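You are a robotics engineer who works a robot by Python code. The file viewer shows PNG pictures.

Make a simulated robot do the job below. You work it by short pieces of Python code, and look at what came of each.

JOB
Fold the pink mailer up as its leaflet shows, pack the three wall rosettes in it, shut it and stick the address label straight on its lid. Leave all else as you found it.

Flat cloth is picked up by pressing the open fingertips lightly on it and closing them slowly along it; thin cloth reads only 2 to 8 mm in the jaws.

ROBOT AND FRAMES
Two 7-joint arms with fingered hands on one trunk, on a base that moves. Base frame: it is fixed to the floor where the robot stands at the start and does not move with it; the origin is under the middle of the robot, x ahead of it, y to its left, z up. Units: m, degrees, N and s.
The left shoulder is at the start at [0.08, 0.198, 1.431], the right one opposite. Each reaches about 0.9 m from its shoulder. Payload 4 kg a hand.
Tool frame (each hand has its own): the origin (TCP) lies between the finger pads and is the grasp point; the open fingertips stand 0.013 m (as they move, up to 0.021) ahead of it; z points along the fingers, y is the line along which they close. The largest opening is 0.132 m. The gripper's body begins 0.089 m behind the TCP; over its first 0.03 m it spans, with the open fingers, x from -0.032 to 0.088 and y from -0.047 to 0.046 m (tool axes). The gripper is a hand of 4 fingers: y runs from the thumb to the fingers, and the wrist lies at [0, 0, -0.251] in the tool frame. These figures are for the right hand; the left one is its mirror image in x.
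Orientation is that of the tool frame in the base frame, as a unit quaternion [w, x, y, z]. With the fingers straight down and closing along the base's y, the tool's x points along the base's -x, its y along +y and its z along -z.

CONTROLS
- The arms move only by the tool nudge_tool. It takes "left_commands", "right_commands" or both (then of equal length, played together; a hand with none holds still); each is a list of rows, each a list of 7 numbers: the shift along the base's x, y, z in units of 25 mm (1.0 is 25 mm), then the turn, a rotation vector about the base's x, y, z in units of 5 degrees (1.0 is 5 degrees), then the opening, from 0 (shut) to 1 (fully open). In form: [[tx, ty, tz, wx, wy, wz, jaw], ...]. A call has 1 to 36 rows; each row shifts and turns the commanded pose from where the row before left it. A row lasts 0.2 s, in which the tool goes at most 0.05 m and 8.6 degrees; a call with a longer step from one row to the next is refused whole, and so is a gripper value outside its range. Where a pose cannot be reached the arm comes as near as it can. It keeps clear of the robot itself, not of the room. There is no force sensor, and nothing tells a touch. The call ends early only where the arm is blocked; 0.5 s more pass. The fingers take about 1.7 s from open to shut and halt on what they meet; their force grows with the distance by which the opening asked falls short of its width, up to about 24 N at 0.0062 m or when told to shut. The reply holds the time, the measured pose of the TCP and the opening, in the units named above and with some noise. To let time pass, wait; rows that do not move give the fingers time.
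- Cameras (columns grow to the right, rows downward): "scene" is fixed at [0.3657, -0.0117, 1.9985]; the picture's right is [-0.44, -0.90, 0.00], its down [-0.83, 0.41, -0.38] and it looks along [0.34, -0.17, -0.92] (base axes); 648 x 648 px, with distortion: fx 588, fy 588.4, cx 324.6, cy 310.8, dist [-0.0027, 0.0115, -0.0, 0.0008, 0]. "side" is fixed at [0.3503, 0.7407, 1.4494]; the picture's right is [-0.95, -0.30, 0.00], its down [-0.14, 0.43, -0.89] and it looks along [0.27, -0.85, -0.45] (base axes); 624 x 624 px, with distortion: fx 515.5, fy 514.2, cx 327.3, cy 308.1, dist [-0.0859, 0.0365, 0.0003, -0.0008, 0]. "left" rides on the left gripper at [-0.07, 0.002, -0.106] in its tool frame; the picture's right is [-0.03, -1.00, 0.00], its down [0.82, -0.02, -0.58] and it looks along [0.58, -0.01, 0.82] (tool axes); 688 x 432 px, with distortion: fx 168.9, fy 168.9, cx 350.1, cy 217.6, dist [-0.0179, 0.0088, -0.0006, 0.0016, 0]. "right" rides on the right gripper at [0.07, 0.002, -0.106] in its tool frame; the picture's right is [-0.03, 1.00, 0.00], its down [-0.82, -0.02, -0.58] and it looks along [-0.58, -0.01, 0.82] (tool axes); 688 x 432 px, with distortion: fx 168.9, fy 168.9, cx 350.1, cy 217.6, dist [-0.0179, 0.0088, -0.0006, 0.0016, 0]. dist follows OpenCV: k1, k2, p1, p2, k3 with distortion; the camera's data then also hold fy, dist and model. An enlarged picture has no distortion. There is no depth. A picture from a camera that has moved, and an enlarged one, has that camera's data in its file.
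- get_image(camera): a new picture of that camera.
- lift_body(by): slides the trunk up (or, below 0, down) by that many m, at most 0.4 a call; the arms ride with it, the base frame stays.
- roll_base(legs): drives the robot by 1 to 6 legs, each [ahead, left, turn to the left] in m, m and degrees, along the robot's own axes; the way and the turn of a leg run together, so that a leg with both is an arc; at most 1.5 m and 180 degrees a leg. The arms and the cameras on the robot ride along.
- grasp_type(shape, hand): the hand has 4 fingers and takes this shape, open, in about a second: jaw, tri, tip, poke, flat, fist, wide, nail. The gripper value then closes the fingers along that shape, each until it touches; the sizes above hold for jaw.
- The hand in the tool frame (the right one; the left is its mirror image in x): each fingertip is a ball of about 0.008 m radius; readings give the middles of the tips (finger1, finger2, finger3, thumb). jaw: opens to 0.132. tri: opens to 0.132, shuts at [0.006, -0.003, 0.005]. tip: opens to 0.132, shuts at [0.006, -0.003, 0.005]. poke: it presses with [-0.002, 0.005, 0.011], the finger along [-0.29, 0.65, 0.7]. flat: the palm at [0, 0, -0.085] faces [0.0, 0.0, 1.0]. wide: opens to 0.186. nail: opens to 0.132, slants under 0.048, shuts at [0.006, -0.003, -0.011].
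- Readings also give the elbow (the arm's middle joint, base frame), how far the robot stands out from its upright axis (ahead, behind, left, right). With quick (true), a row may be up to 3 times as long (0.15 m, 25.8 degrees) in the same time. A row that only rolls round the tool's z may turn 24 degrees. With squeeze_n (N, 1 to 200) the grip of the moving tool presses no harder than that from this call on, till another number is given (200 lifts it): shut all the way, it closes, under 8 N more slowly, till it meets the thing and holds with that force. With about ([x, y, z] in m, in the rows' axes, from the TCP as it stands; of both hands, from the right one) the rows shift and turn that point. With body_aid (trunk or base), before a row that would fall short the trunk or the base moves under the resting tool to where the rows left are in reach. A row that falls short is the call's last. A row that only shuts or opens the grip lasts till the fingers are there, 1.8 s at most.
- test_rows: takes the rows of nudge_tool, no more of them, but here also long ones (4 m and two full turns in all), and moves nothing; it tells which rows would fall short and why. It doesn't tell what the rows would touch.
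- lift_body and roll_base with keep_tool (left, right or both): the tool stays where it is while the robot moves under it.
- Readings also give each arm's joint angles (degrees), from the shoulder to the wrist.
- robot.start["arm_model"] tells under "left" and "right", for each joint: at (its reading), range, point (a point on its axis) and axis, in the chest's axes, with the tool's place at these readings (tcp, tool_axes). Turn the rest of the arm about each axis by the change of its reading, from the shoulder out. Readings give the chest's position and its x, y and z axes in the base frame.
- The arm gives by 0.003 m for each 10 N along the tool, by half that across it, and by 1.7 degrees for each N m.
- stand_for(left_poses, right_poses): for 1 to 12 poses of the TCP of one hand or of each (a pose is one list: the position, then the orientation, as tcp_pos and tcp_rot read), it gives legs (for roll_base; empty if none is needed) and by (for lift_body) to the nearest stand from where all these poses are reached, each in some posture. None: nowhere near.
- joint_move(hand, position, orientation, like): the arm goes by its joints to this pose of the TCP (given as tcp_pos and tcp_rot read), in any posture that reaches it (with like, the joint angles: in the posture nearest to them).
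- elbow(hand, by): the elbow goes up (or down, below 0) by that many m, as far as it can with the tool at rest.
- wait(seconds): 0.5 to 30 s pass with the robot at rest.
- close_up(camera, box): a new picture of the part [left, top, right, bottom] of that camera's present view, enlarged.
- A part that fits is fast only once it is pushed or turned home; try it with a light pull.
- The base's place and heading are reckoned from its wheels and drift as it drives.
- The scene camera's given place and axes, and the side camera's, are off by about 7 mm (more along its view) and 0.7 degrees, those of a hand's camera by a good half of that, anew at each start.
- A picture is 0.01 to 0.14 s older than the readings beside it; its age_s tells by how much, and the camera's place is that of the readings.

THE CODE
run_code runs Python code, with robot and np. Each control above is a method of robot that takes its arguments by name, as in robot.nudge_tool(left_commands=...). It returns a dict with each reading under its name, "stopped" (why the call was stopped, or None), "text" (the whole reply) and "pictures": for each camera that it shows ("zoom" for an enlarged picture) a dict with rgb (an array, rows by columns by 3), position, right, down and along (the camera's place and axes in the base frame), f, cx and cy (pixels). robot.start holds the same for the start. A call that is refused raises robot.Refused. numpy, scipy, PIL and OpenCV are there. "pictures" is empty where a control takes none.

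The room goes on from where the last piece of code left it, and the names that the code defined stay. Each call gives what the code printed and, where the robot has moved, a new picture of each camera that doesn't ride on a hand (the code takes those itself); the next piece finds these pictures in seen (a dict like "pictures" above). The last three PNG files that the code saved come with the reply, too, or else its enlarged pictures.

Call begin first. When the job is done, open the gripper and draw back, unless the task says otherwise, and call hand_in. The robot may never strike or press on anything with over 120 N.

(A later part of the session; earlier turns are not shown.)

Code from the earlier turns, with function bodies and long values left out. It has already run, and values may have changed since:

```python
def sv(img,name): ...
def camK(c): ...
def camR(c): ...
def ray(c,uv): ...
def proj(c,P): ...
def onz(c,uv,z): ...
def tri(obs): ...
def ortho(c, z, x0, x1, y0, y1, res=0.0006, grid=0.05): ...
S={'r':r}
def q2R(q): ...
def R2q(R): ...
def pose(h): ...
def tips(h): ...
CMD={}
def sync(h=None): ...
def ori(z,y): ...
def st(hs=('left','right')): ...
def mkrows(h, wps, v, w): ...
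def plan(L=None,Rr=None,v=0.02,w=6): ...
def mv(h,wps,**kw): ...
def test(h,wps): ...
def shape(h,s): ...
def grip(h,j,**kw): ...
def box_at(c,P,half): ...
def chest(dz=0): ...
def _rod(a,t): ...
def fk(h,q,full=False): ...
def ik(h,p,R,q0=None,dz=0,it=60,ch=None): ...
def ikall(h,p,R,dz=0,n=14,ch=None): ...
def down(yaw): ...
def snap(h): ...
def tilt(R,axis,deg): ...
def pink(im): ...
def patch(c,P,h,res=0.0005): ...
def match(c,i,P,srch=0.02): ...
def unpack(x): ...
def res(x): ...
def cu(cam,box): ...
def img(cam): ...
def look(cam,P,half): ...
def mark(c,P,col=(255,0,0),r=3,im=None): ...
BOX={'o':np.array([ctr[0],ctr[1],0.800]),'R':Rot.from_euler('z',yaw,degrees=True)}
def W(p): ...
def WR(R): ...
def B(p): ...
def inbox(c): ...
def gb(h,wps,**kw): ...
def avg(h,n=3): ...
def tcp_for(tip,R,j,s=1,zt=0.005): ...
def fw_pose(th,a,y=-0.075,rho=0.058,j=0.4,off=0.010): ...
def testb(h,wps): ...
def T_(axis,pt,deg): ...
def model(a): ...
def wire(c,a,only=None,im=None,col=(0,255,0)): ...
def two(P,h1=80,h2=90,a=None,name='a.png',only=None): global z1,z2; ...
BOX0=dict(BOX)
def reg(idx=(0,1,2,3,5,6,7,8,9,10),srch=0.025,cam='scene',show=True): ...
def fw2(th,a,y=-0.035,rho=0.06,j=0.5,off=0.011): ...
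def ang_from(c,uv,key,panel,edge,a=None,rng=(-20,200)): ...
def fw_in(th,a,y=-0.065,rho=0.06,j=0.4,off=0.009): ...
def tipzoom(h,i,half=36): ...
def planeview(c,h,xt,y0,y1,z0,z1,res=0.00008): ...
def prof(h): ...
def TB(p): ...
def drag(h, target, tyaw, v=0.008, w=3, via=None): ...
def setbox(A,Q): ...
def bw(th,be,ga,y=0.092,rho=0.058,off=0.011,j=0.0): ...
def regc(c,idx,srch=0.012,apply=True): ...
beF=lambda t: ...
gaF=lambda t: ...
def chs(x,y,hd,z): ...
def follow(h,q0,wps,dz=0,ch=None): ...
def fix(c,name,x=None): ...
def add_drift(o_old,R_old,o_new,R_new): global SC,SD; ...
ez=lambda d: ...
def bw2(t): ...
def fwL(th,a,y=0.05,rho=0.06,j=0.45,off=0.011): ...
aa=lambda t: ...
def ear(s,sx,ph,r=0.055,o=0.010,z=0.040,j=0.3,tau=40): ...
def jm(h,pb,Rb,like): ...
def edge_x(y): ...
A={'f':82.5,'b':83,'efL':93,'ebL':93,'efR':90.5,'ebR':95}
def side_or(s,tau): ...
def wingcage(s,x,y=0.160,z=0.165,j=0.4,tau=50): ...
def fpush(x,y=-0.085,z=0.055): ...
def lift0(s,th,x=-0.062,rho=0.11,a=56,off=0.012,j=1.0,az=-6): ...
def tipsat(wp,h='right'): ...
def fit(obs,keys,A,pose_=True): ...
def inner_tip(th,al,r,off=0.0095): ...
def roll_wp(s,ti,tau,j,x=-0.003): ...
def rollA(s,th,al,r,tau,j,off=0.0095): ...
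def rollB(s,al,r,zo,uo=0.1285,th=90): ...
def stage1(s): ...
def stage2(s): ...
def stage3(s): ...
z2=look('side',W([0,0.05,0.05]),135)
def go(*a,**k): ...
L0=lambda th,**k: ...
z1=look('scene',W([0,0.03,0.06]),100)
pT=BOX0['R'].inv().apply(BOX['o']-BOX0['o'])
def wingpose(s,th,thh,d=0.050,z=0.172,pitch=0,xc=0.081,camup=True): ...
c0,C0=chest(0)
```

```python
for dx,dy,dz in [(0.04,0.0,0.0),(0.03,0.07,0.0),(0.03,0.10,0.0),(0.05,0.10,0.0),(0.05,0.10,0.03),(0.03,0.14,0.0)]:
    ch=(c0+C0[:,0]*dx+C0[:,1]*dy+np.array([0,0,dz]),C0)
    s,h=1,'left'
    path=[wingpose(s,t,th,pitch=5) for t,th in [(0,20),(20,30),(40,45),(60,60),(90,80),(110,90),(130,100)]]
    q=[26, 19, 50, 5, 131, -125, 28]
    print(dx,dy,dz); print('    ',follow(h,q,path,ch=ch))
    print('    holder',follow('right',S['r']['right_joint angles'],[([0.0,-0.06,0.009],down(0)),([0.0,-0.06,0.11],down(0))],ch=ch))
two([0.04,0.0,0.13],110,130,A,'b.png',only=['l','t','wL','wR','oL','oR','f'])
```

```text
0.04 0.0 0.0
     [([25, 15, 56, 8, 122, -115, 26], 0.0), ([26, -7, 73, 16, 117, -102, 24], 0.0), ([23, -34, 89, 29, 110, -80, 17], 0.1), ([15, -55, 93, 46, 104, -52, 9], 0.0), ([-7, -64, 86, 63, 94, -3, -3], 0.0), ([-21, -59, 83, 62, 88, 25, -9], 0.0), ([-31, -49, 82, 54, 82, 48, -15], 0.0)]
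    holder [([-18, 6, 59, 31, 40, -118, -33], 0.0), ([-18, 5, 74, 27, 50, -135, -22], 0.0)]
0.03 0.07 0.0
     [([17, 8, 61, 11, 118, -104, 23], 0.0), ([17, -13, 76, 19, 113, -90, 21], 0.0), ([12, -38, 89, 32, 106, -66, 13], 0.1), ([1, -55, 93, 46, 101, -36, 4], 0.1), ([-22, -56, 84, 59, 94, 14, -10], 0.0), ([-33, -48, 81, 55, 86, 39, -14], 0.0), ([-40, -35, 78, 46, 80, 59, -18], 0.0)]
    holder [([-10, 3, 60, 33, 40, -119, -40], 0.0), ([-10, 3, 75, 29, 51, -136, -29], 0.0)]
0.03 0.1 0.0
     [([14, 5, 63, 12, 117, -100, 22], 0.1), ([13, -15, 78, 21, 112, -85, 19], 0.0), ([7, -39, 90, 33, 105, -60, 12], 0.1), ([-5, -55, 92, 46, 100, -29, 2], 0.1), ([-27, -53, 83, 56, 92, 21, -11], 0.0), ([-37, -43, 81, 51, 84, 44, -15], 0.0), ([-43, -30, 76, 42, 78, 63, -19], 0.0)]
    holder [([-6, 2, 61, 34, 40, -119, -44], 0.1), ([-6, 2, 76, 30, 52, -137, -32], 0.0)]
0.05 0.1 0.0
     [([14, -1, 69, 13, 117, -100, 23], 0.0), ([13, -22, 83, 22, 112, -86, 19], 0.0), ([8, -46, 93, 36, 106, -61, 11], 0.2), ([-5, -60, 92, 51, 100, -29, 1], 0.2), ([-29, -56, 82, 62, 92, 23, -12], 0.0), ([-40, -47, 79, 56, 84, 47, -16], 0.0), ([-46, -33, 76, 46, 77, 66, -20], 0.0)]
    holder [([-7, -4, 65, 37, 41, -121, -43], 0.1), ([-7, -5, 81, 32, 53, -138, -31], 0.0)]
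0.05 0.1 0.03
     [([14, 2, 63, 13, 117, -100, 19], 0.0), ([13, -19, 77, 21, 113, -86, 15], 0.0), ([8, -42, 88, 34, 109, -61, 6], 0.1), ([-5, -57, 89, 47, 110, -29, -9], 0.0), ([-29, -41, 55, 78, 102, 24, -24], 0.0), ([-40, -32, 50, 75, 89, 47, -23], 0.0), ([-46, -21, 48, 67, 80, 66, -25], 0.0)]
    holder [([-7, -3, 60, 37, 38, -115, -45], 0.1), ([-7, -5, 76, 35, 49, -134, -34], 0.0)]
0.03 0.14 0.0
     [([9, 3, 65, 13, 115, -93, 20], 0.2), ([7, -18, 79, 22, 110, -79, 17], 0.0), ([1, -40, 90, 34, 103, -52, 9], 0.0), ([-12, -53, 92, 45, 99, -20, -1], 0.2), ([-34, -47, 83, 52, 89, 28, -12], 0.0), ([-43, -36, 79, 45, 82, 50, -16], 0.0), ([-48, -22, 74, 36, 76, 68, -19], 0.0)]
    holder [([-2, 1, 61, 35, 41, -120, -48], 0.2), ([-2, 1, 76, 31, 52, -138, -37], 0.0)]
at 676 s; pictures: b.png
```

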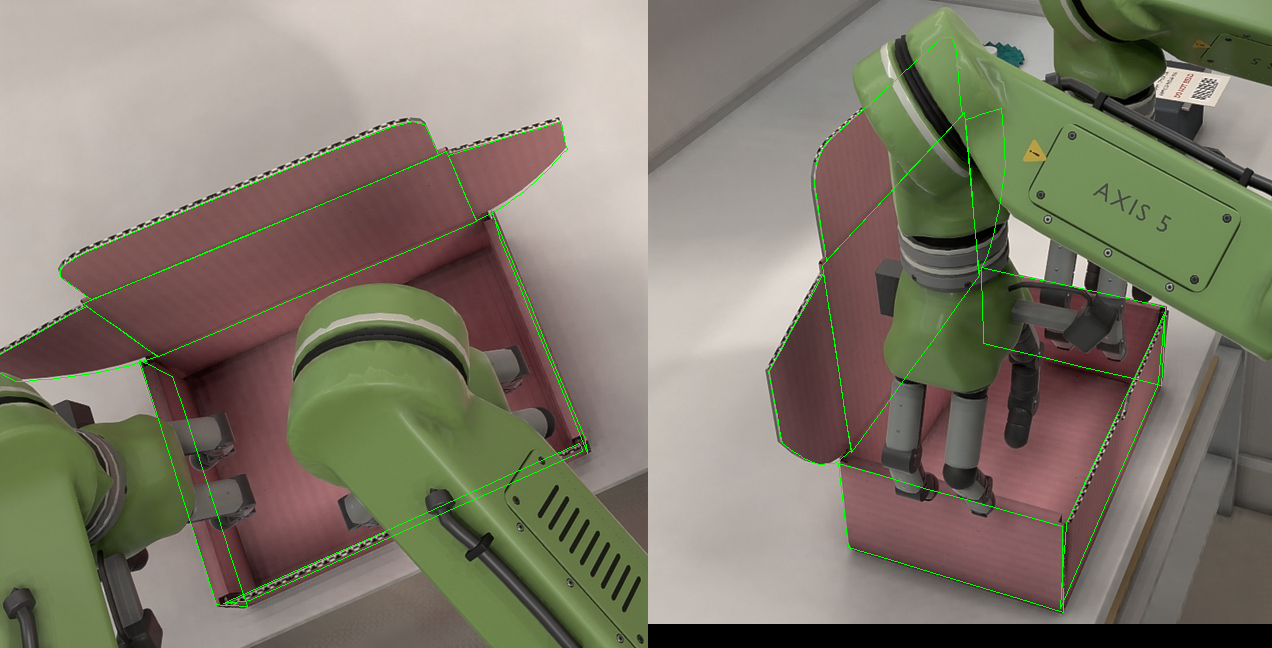

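```python
gb('left',[([-0.03,0.15,0.125],None,0.3)],v=0.02)
S['r']=robot.roll_base(legs=[[0.03,0.10,0]],keep_tool='right'); sync(); print(S['r']['stopped'],S['r']['robot x, y, heading']); st()
p,R=wingpose(1,0,20,pitch=5)
pre=p-R.apply([0,0,0.06])
print(B(CMD['left'][0]),pre)
wps=[([0.02,0.25,0.15],side_or(1,-40),0.3),(pre,R,0.3)]
print(testb('left',wps))
print(follow('left',S['r']['left_joint angles'],wps))
```

```text
left p [0.5607 0.2414 0.9258] err mm [ 2.2 -0.   0.8] rot err [-0.5  0.3  0.2] w 0.0395 jaw q [-2.0, 1.7, 78.9, 27.9, 56.9, -138.9, -33.2]
None [0.0307, 0.211, -3.5]
left p [0.596  0.3382 0.9254] err mm [0. 0. 0.] rot err [0. 0. 0.] w 0.0395 jaw q [-2.1, 1.6, 79.0, 27.8, 56.9, -139.0, -33.1]
right p [0.526 0.049 0.924] err mm [0. 0. 0.] rot err [0. 0. 0.] w 0.0531 jaw q [-9.5, -15.0, 92.0, 32.2, 54.2, -140.5, -27.6]
[0.0021 0.2487 0.1254] [0.0589 0.2178 0.1777]
every row is in reach
[([-21, 18, 61, 21, 19, -147, -21], 0.1), ([21, 4, 65, 12, 120, -109, 26], 0.0)]
at 680 s; pictures: scene, side
```

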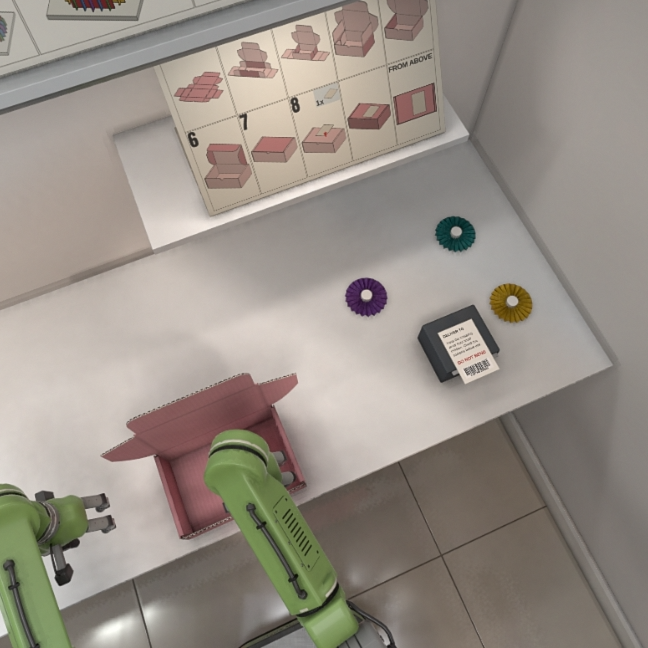

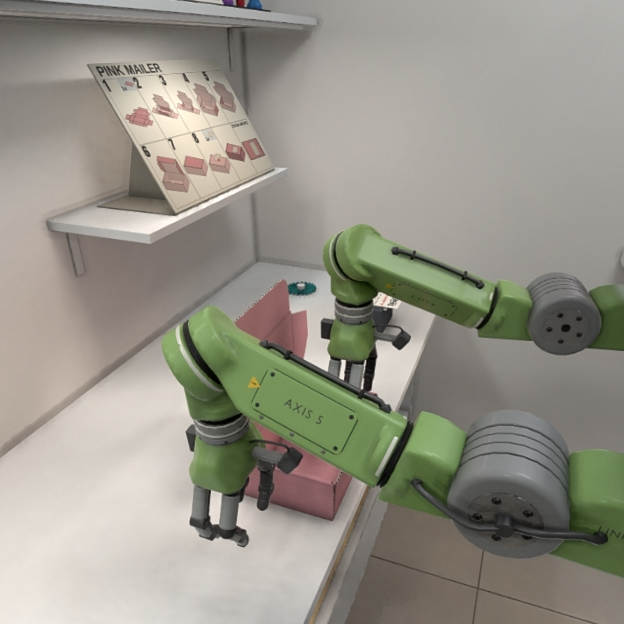

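```python
wps=[([0.03,0.25,0.15],side_or(1,40),0.3),(pre,R,0.3)]
print(follow('left',S['r']['left_joint angles'],wps))
gb('left',wps,v=0.02,w=7)
gb('right',[([-0.005,-0.052,0.11],down(0),0.40)],v=0.02)
c=img('left'); sv(np.vstack([wire(c,A,['l','t','wL','wR','oL','oR','f']),wire(img('right'),A,['l','t','wL','wR','oL','oR','f','base'])]),'a.png')
two([0.04,0.05,0.13],110,130,A,'b.png',only=['l','t','wL','wR','oL','oR','f'])
```

```text
[([15, 14, 70, 15, 90, -134, -45], 0.0), ([21, 5, 69, 5, 120, -109, 23], 0.2)]
left p [0.6497 0.3052 0.9775] err mm [-1.3  0.9 -0.2] rot err [-0.1  0.2 -0.2] w 0.0394 jaw q [21.1, 5.6, 71.3, 1.2, 120.0, -109.0, 23.2]
right p [0.5714 0.0395 0.911 ] err mm [-1.   1.1  1. ] rot err [0.  0.3 0.4] w 0.0531 jaw q [-7.7, 0.1, 81.4, 25.0, 50.6, -135.5, -32.5]
at 685 s; pictures: scene, side, a.png, b.png
```

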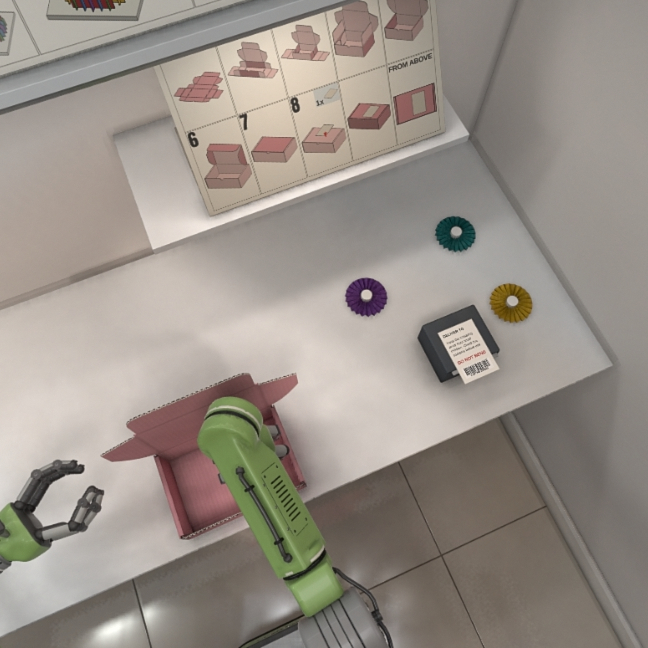

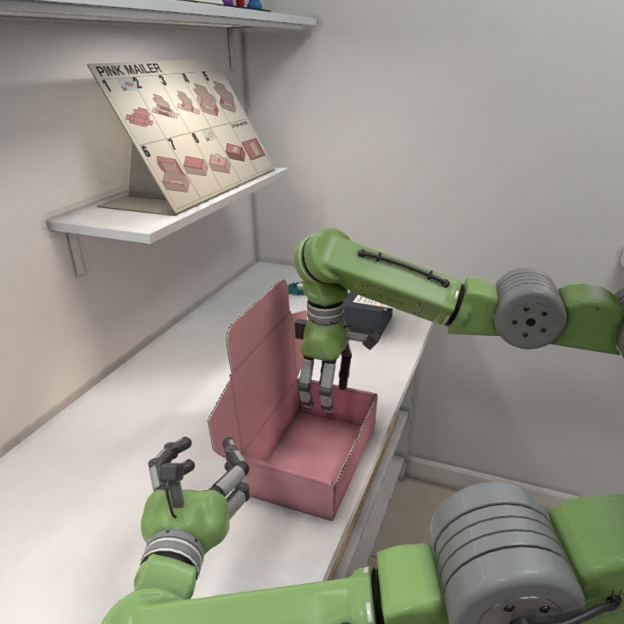

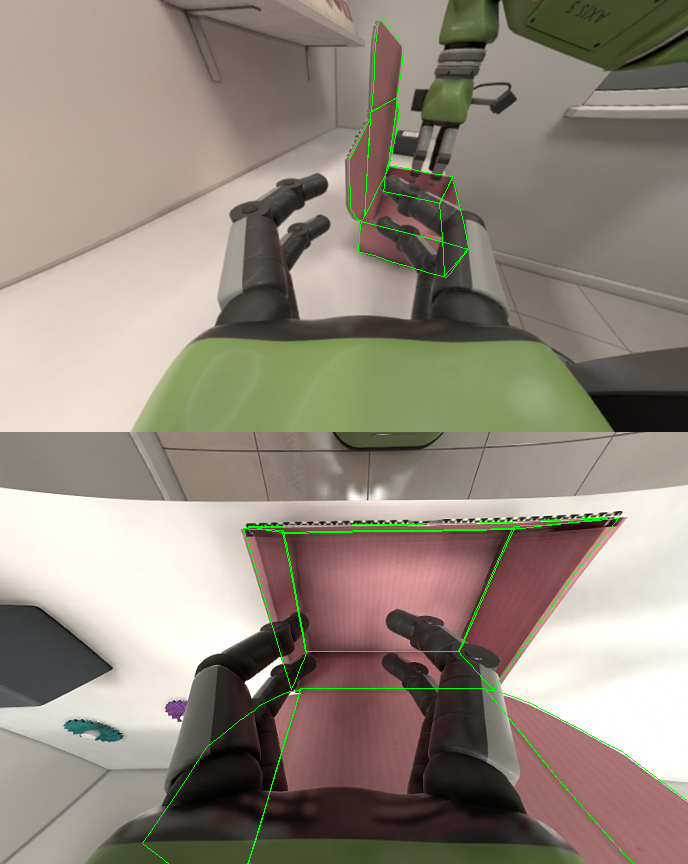

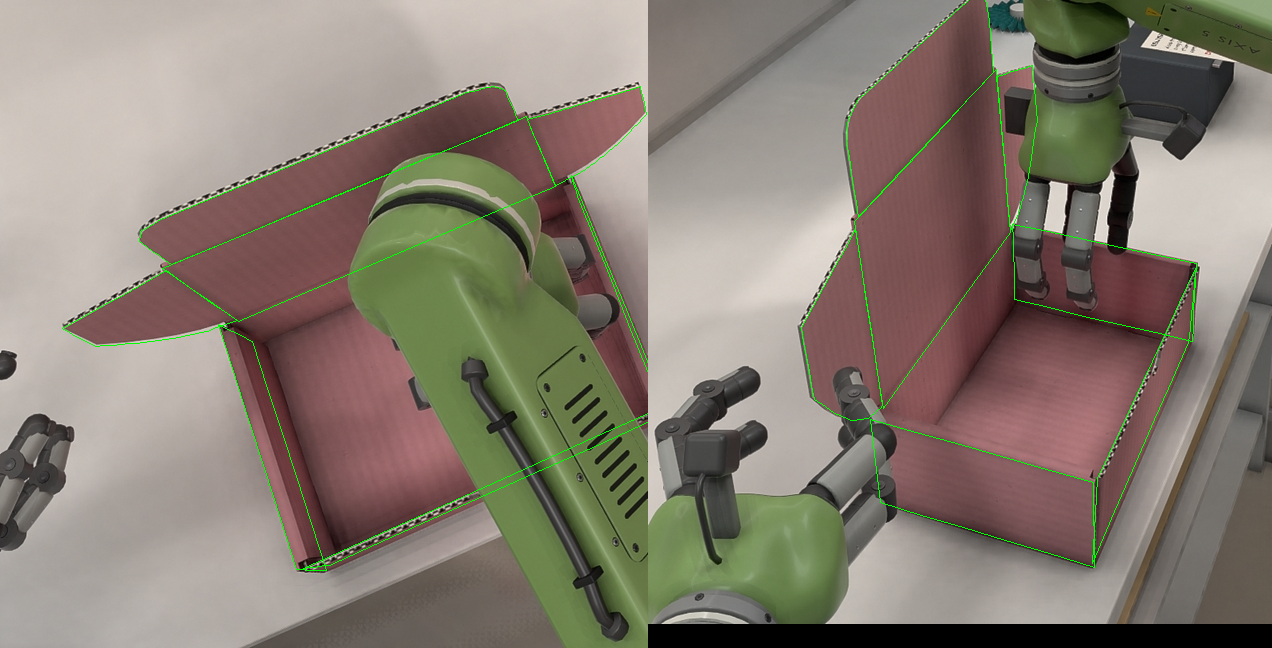

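```python
print(model(A)['wL'].round(4))
gb('right',[([0.0,-0.043,0.10],down(0),0.48),([0.0,-0.043,0.03],None,None)],v=0.015)
gb('right',[([0.0,-0.043,0.009],None,None)],v=0.006)
xc=0.083
p,R=wingpose(1,0,15,pitch=3,xc=xc)
gb('left',[(p-R.apply([0,0,0.04]),R,0.25),(p,R,0.25)],v=0.01)
grip('left',0.08); grip('left',0.0,squeeze_n=12)
print(B(np.array(S['r']['left_fingertips'])) if not isinstance(S['r']['left_fingertips'],dict) else S['r']['left_fingertips'])
c=img('left'); sv(wire(c,A,['l','t','wL','wR','oL','oR','f']),'a.png')
two([0.06,0.1,0.16],70,90,A,'b.png',only=['l','t','wL','wR','oL','oR','f'])
```

```text
[[0.0751 0.107  0.0812]
 [0.0753 0.125  0.0862]
 [0.0759 0.143  0.1002]
 [0.0769 0.159  0.1202]
 [0.0781 0.175  0.1452]
 [0.0806 0.175  0.1981]
 [0.0816 0.107  0.2211]]
right p [0.5769 0.0475 0.8301] err mm [-1.   0.4  0.1] rot err [-0.1  0.1  0.4] w 0.0627 jaw q [-8.6, 1.4, 67.8, 28.9, 41.6, -121.4, -40.5]
right p [0.5772 0.0486 0.8167] err mm [-0.7  1.5  7.7] rot err [-0.  -0.3  0.5] w 0.0629 jaw q [-8.4, 1.8, 65.5, 28.2, 39.4, -117.0, -43.3]
left p [0.6711 0.2464 0.9709] err mm [ 0.4 -0.7 -1.4] rot err [-0.2 -0.2 -0.2] w 0.0336 jaw q [14.0, 17.1, 56.1, 2.6, 121.4, -106.7, 19.7]
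left p [0.6711 0.2469 0.9711] err mm [ 0.4 -0.2 -1.2] rot err [-0.1  0.  -0.3] w 0.0105 jaw q [14.0, 17.1, 56.2, 2.6, 121.4, -106.8, 19.9]
left p [0.6712 0.2462 0.971 ] err mm [ 0.5 -0.9 -1.3] rot err [-0.1 -0.1 -0.2] w 0.0001 jaw q [14.0, 17.1, 56.2, 2.6, 121.4, -106.7, 19.7]
[[-0.5922 -0.1142 -0.7937]
 [-0.5568 -0.1144 -0.7952]
 [-0.5558 -0.1286 -0.794 ]
 [-0.5923 -0.1299 -0.795 ]]
at 693 s; pictures: scene, side, a.png, b.png
```

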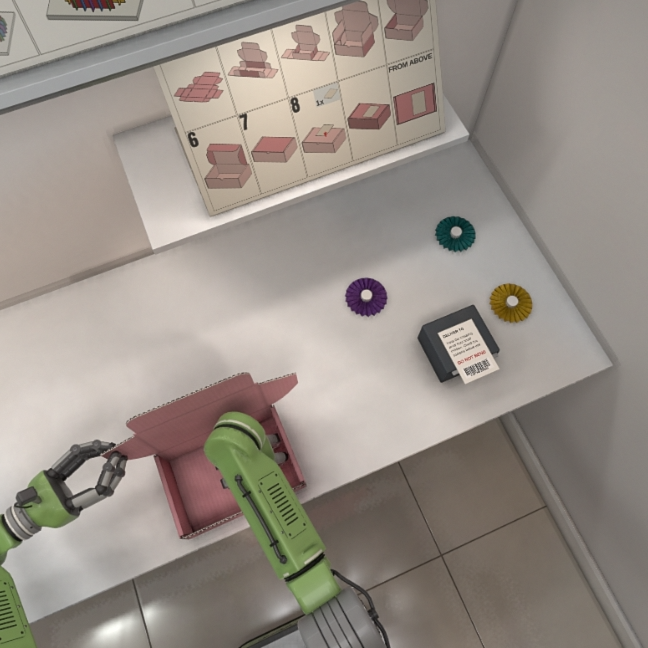

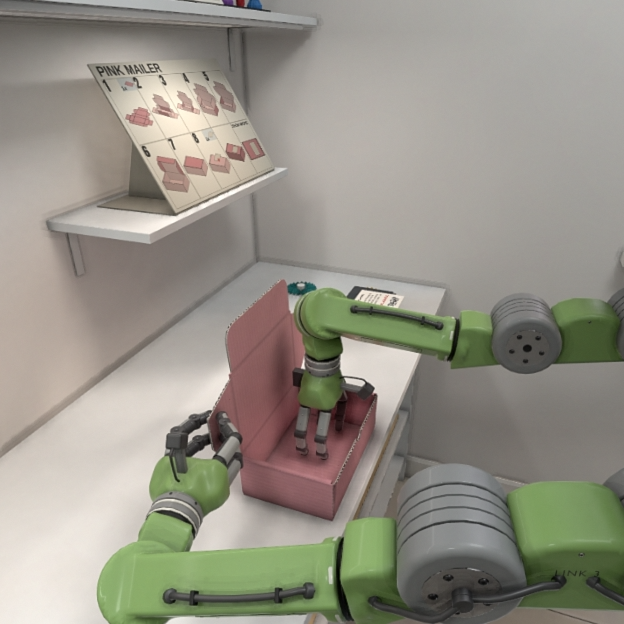

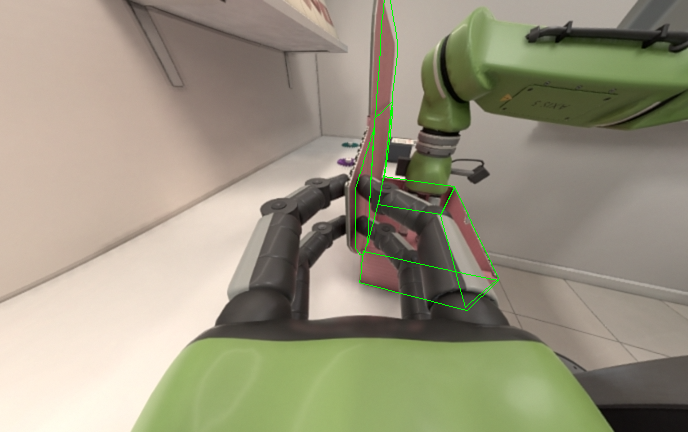

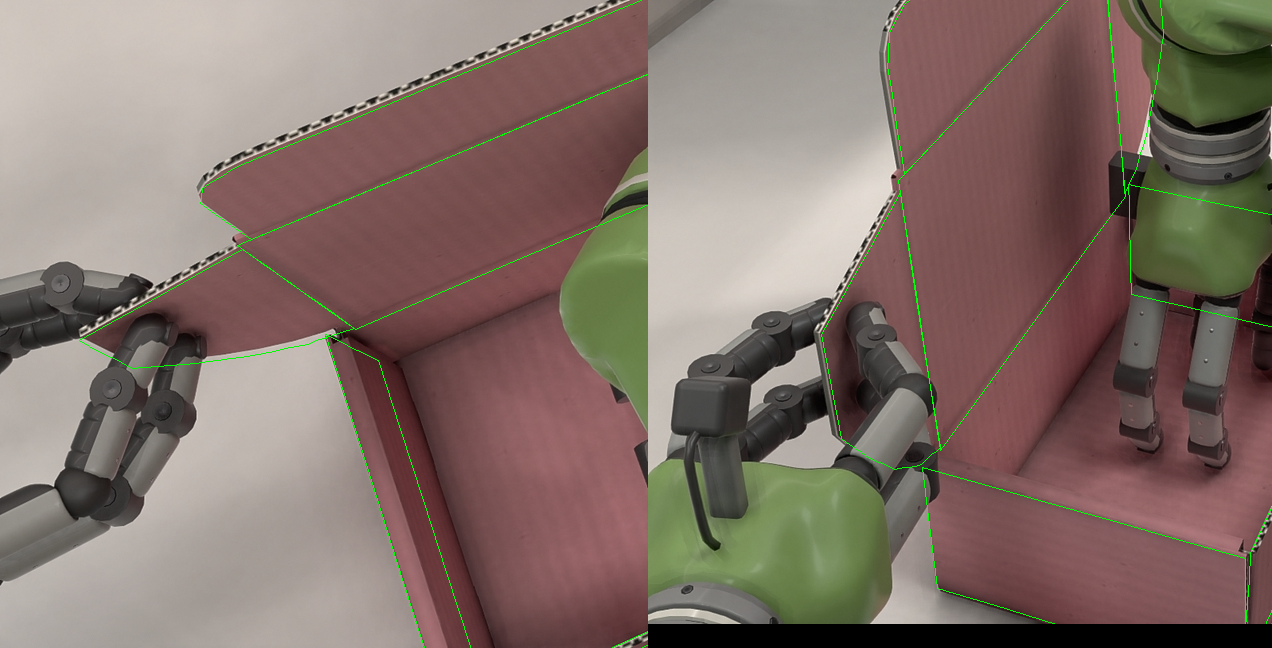

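```python
def thh(t): return float(np.interp(t,[0,20,40,60,90,110,135],[15,28,44,61,82,92,103]))
def swing(s,ts,xc,**kw):
    h='left' if s>0 else 'right'
    gb(h,[wingpose(s,t,thh(t),pitch=3,xc=xc)+(None,) for t in ts],v=0.01,w=4,**kw)
swing(1,[10,20,30,40,50,60],0.082)
A['wL']=60
two([0.06,0.1,0.16],70,90,A,'b.png',only=['l','t','wL','wR','oL','oR','f'])
```

```text
left p [0.6225 0.2234 0.9712] err mm [ 0.6  1.1 -1.1] rot err [-0.   0.2  0. ] w 0.0001 jaw q [-4.8, -55.7, 95.9, 40.9, 109.5, -28.2, -7.6]
at 696 s; pictures: scene, side, b.png
```

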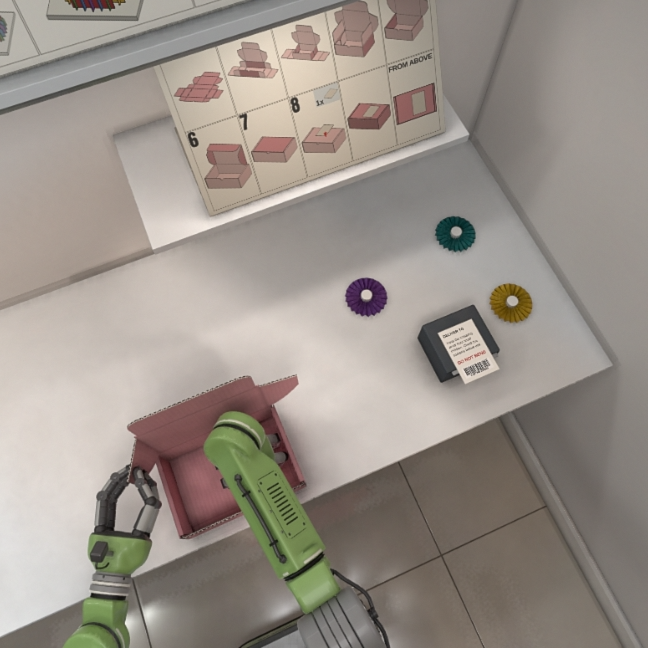

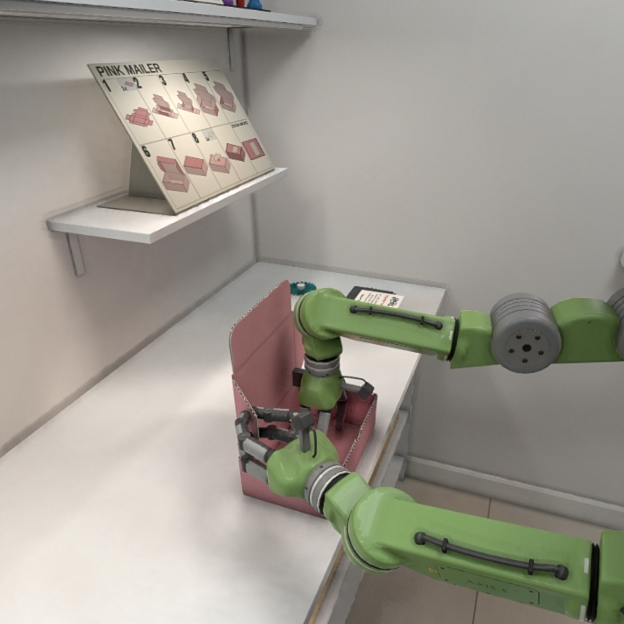

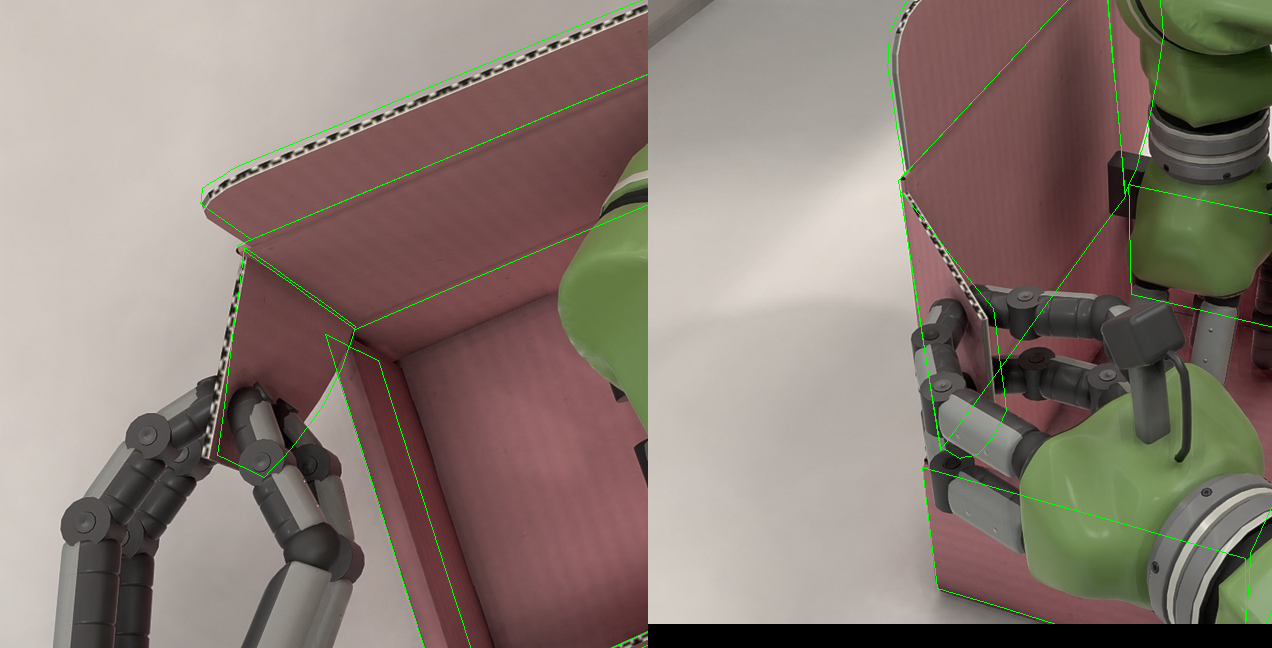

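```python
print(testb('left',[wingpose(1,t,thh(t),pitch=3,xc=0.082) for t in (70,80,90,100,110,120,130)]))
swing(1,[70,80,90,100,110],0.082)
swing(1,[120,130],0.082)
A['wL']=128
two([0.06,0.1,0.16],70,90,A,'b.png',only=['l','t','wL','wR','oL','oR','f'])
c=img('left'); sv(wire(c,A,['l','t','wL','wR','oL','oR','f']),'a.png')
```

```text
every row is in reach
left p [0.6147 0.1814 0.9726] err mm [-0.5  3.4  0.3] rot err [-0.3  0.2  0.2] w 0.0001 jaw q [-38.0, -33.7, 62.2, 66.1, 87.4, 48.0, -22.8]
left p [0.6216 0.165  0.9723] err mm [-1.5  3.3  0. ] rot err [-0.2 -0.   0.2] w 0.0001 jaw q [-43.2, -22.9, 59.0, 58.1, 79.1, 64.3, -24.5]
at 700 s; pictures: scene, side, b.png, a.png
```

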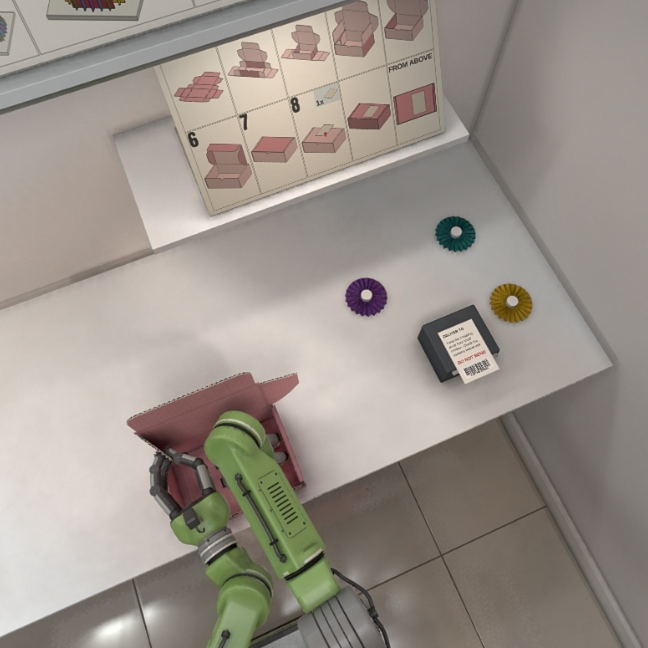

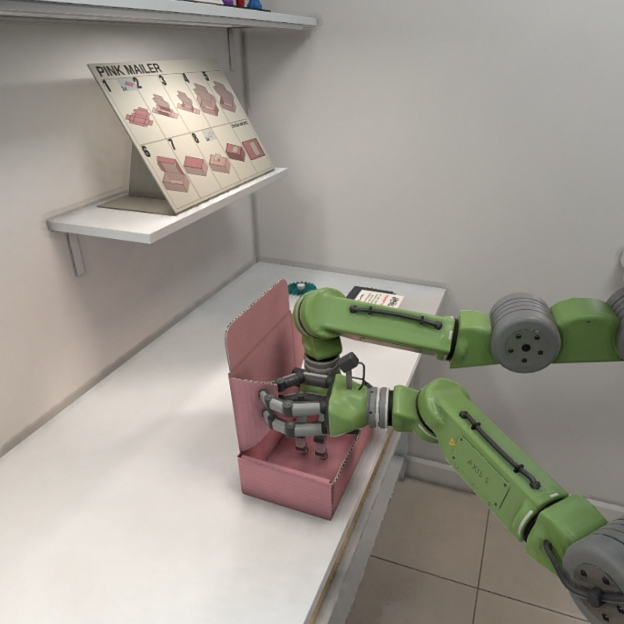

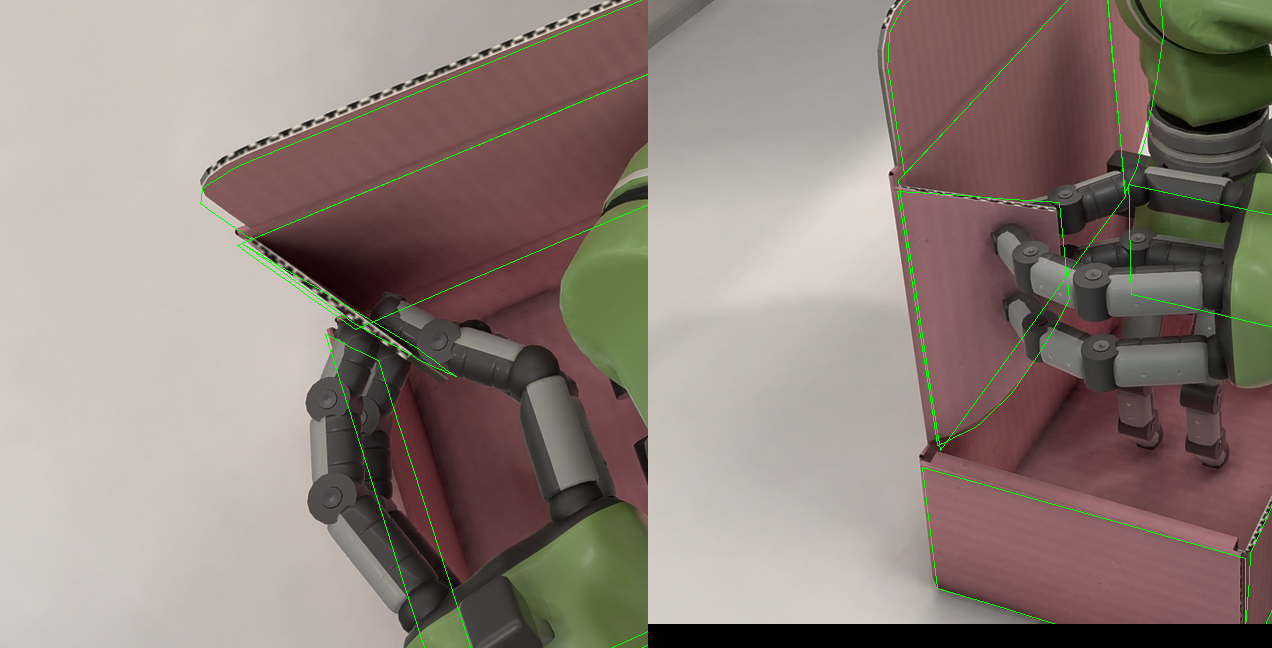

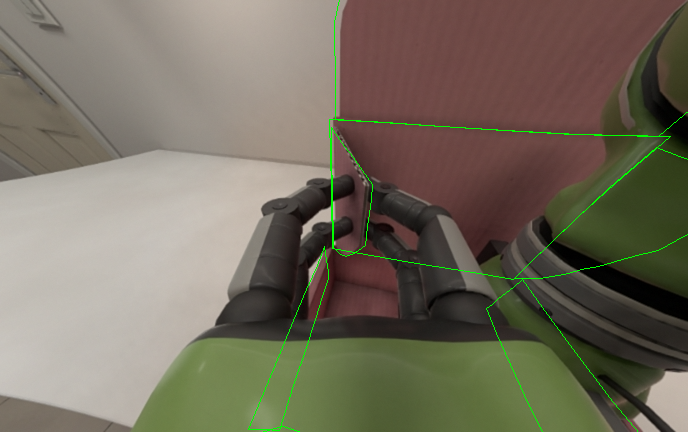

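```python
p1,r1=tri([(z1,(243,236)),(z2,(898-648,184))]); p2,r2=tri([(z1,(407,357)),(z2,(1057-648,208))])
p1=B(p1);p2=B(p2); d=p2-p1; print(p1,p2,r1,r2,np.degrees(np.arctan2(-d[0],d[1])),np.linalg.norm(d[:2]))
```

```text
[0.0847 0.1047 0.2236] [0.0277 0.069  0.201 ] [0.0008, 0.0008] [0.0001, 0.0001] 122.07136718762632 0.06721131302971614
at 700 s; pictures: none, as the robot has not moved
```

```python
def thh(t): return float(np.interp(t,[0,20,40,60,90,110,130,140],[15,28,44,61,82,92,101,107]))
swing(1,[135,139],0.080)
two([0.06,0.1,0.16],70,90,None,'a.png')
swing(1,[125,110,92],0.081)
grip('left',0.2,squeeze_n=200)
p,R=wingpose(1,92,thh(92),pitch=3,xc=0.081)
gb('left',[(p-R.apply([0,0,0.05]),R,0.2)],v=0.012)
A['wL']=88
two([0.06,0.1,0.16],70,90,A,'b.png',only=['l','t','wL','wR','oL','oR','f'])
```

```text
left p [0.6263 0.1577 0.9712] err mm [-0.   2.3 -1.1] rot err [-0.3 -0.1  0.2] w 0.0001 jaw q [-45.4, -15.8, 56.6, 52.7, 74.6, 73.8, -25.8]
left p [0.6127 0.1924 0.9714] err mm [ 0.6 -1.9 -0.9] rot err [-0.2 -0.1 -0. ] w 0.0001 jaw q [-29.9, -41.8, 64.9, 70.4, 98.0, 28.0, -22.1]
left p [0.6122 0.1922 0.9714] err mm [ 0.1 -2.1 -0.9] rot err [-0.2  0.1 -0. ] w 0.0256 jaw q [-30.0, -41.8, 65.0, 70.3, 98.1, 28.1, -22.3]
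left p [0.5644 0.2027 0.9737] err mm [ 1.4 -0.4 -1.2] rot err [-0.1  0.1  0.1] w 0.0255 jaw q [-34.5, -51.3, 64.3, 80.0, 93.7, 33.0, -20.4]
at 706 s; pictures: scene, side, a.png, b.png
```

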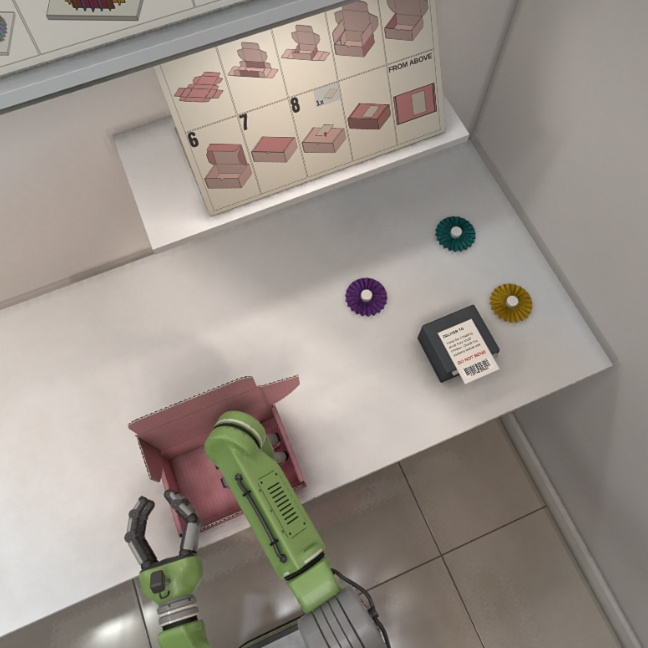

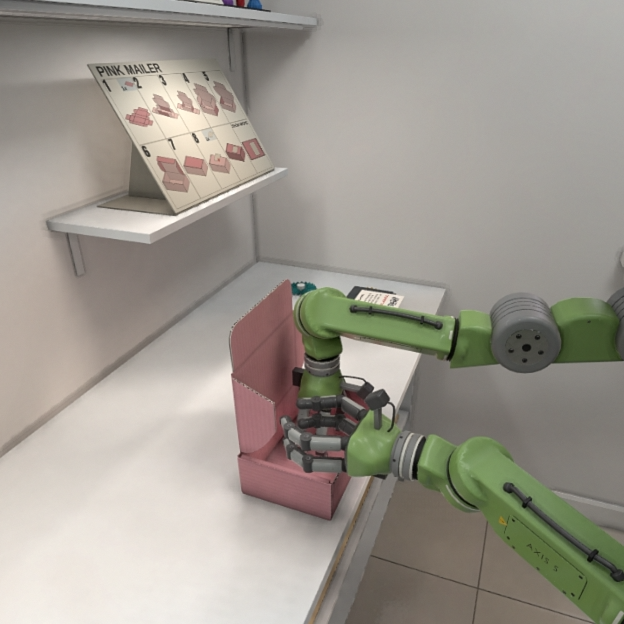

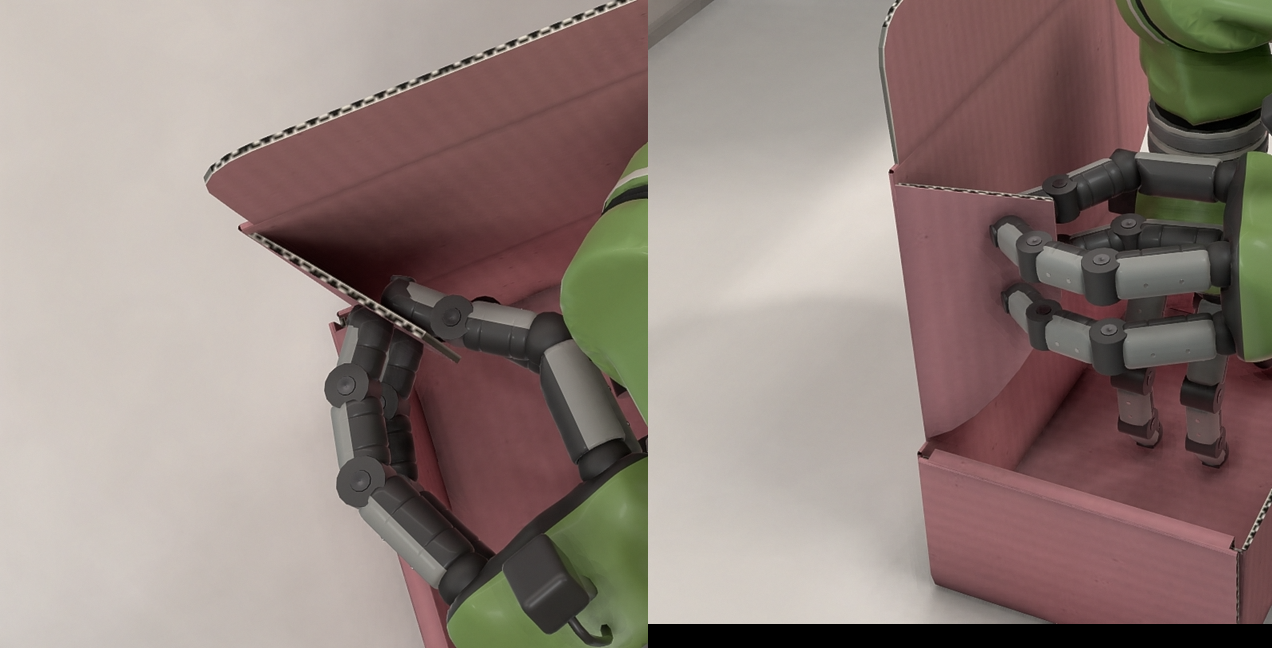

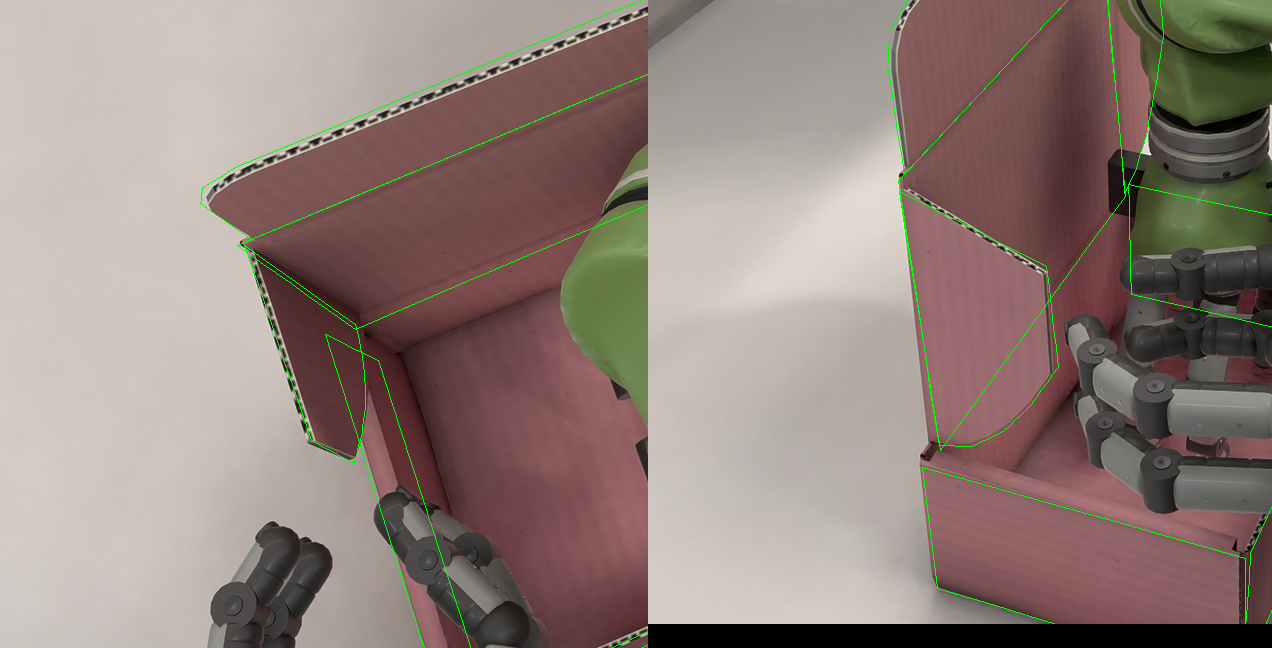

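```python
p1,r1=tri([(z1,(250,248)),(z2,(904-648,188))]); p2,r2=tri([(z1,(309,441)),(z2,(1044-648,272))])
p1=B(p1);p2=B(p2); d=p2-p1; print(p1,p2,r1,r2,np.degrees(np.arctan2(-d[0],d[1])),np.linalg.norm(d[:2]))
# right holder out
gb('right',[([0.0,-0.043,0.05],None,0.4),([-0.005,-0.043,0.11],None,0.4)],v=0.015)
# left: back through the wrist singularity into its usual branch
wps=[([-0.04,0.16,0.18],wingpose(1,70,70,pitch=3)[1],None),([-0.03,0.19,0.18],wingpose(1,50,50,pitch=10)[1],None),([-0.02,0.22,0.15],side_or(1,40),None)]
print(follow('left',S['r']['left_joint angles'],wps)); print(testb('left',wps))
```

```text
[0.0811 0.1044 0.2219] [0.0144 0.1098 0.1992] [0.0002, 0.0002] [0.0, 0.0] 85.39838173072141 0.06688356074472566
right p [0.5709 0.0502 0.9121] err mm [-2.   2.9  2.1] rot err [-0.2 -0.2  0. ] w 0.0525 jaw q [-8.9, 0.2, 82.8, 22.7, 49.1, -133.6, -32.2]
[([-10, -64, 69, 85, 78, -11, 18], 0.2), ([15, -54, 75, 75, 92, -66, 32], 0.0), ([12, 2, 61, 50, 109, -153, -19], 0.0)]
left hand would fall short: row 2 (row 2: the arm would meet the robot's body; short by 0.014 m and 10.0 degrees; another posture of the arm reaches the last pose; with body_aid the robot looks for a place from which the rows are in reach)
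at 708 s; pictures: scene, side
```

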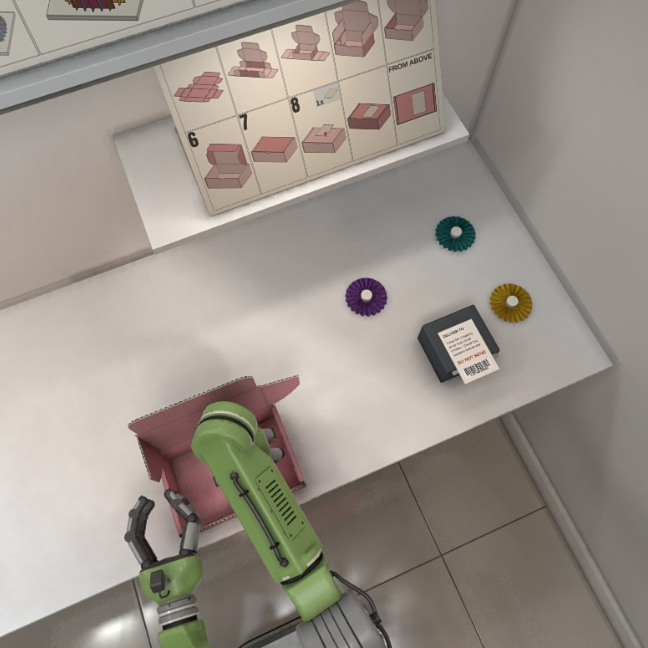

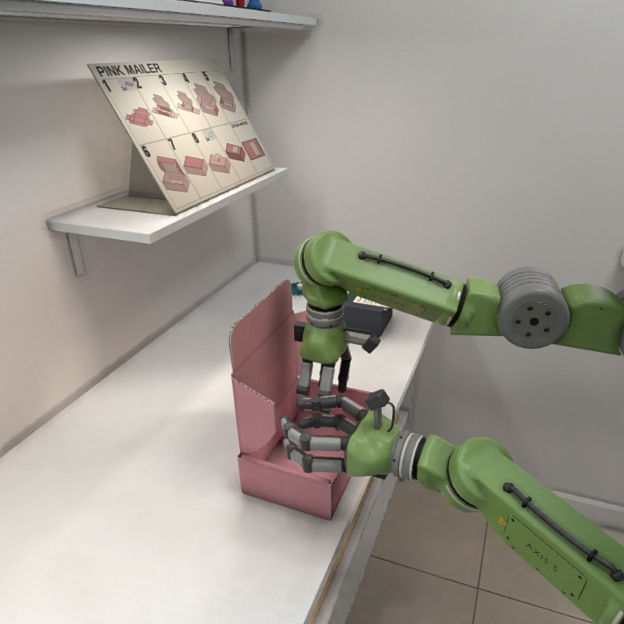

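```python
Rw=lambda t,pi=3:wingpose(1,t,t,pitch=pi)[1]
wps=[([-0.015,0.15,0.175],Rw(80),None),([0.02,0.19,0.175],Rw(72),None),([0.05,0.195,0.175],Rw(55),None),([0.055,0.20,0.175],Rw(35),None),([0.04,0.22,0.15],side_or(1,45),None),([0.01,0.22,0.13],side_or(1,5),None)]
print(follow('left',S['r']['left_joint angles'],wps)); print(testb('left',wps))
```

```text
[([-23, -57, 68, 80, 103, 16, -20], 0.1), ([-3, -64, 92, 54, 112, -17, -15], 0.1), ([10, -45, 91, 38, 106, -52, 7], 0.0), ([18, -20, 80, 23, 114, -86, 19], 0.0), ([13, 18, 54, 32, 100, -139, -36], 0.0), ([-5, 8, 65, 42, 68, -151, -20], 0.0)]
left hand would fall short: row 3 (row 3: the arm would meet the robot's body; short by 0.012 m and 6.0 degrees; another posture of the arm reaches the last pose; with body_aid the robot looks for a place from which the rows are in reach)
at 708 s; pictures: scene, side
```

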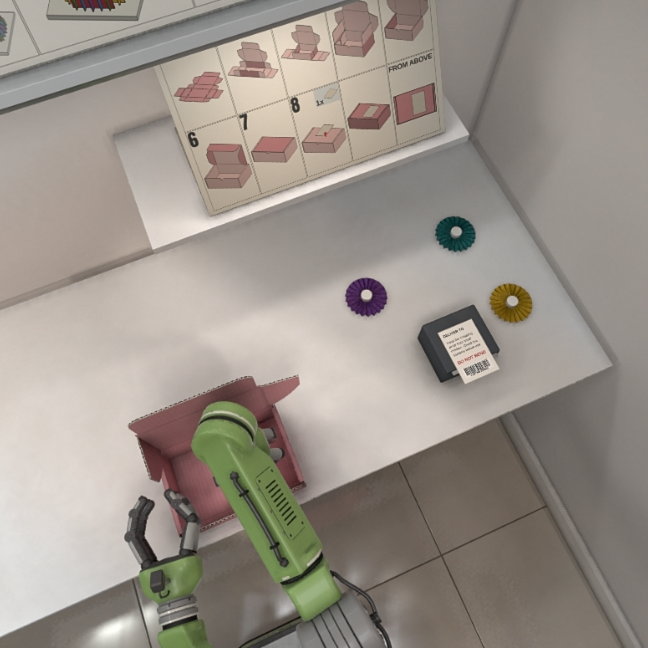

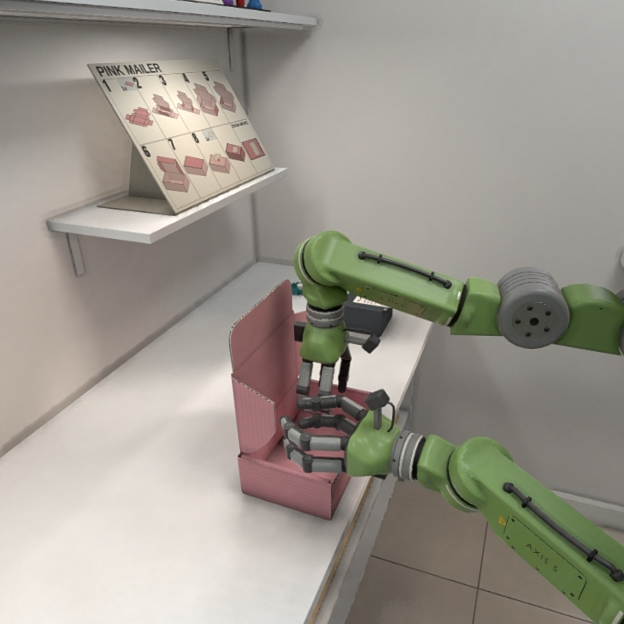

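```python
wps=[([-0.015,0.15,0.175],Rw(82),None),([0.02,0.19,0.175],Rw(80),None),([0.09,0.205,0.175],Rw(74),None),([0.10,0.21,0.175],Rw(60),None),([0.08,0.21,0.175],Rw(35),None),([0.04,0.22,0.15],side_or(1,45),None),([0.01,0.22,0.12],side_or(1,5),None)]
print(follow('left',S['r']['left_joint angles'],wps)); t=testb('left',wps); print(t)
if 'every row' in t:
    gb('left',wps[:5],v=0.02,w=6); gb('left',wps[5:],v=0.02,w=7)
```

```text
[([-25, -55, 66, 81, 100, 20, -20], 0.2), ([-11, -58, 79, 67, 112, 2, -23], 0.2), ([-1, -46, 93, 35, 112, -17, -15], 0.0), ([9, -34, 90, 27, 107, -44, 3], 0.1), ([18, -11, 78, 14, 115, -86, 17], 0.1), ([13, 18, 55, 30, 99, -138, -37], 0.0), ([-5, 7, 64, 41, 65, -148, -23], 0.0)]
every row is in reach
left p [0.6715 0.2957 0.9737] err mm [-0.2  0.4 -1.3] rot err [ 0.1 -0.2 -0.1] w 0.0256 jaw q [18.2, -11.2, 75.4, 17.4, 114.6, -86.2, 16.9]
left p [0.604  0.3082 0.9185] err mm [ 1.7 -0.9 -1.5] rot err [ 0.4 -0.  -0.1] w 0.0256 jaw q [-4.9, 6.9, 64.0, 41.9, 63.8, -146.4, -23.8]
at 717 s; pictures: scene, side
```

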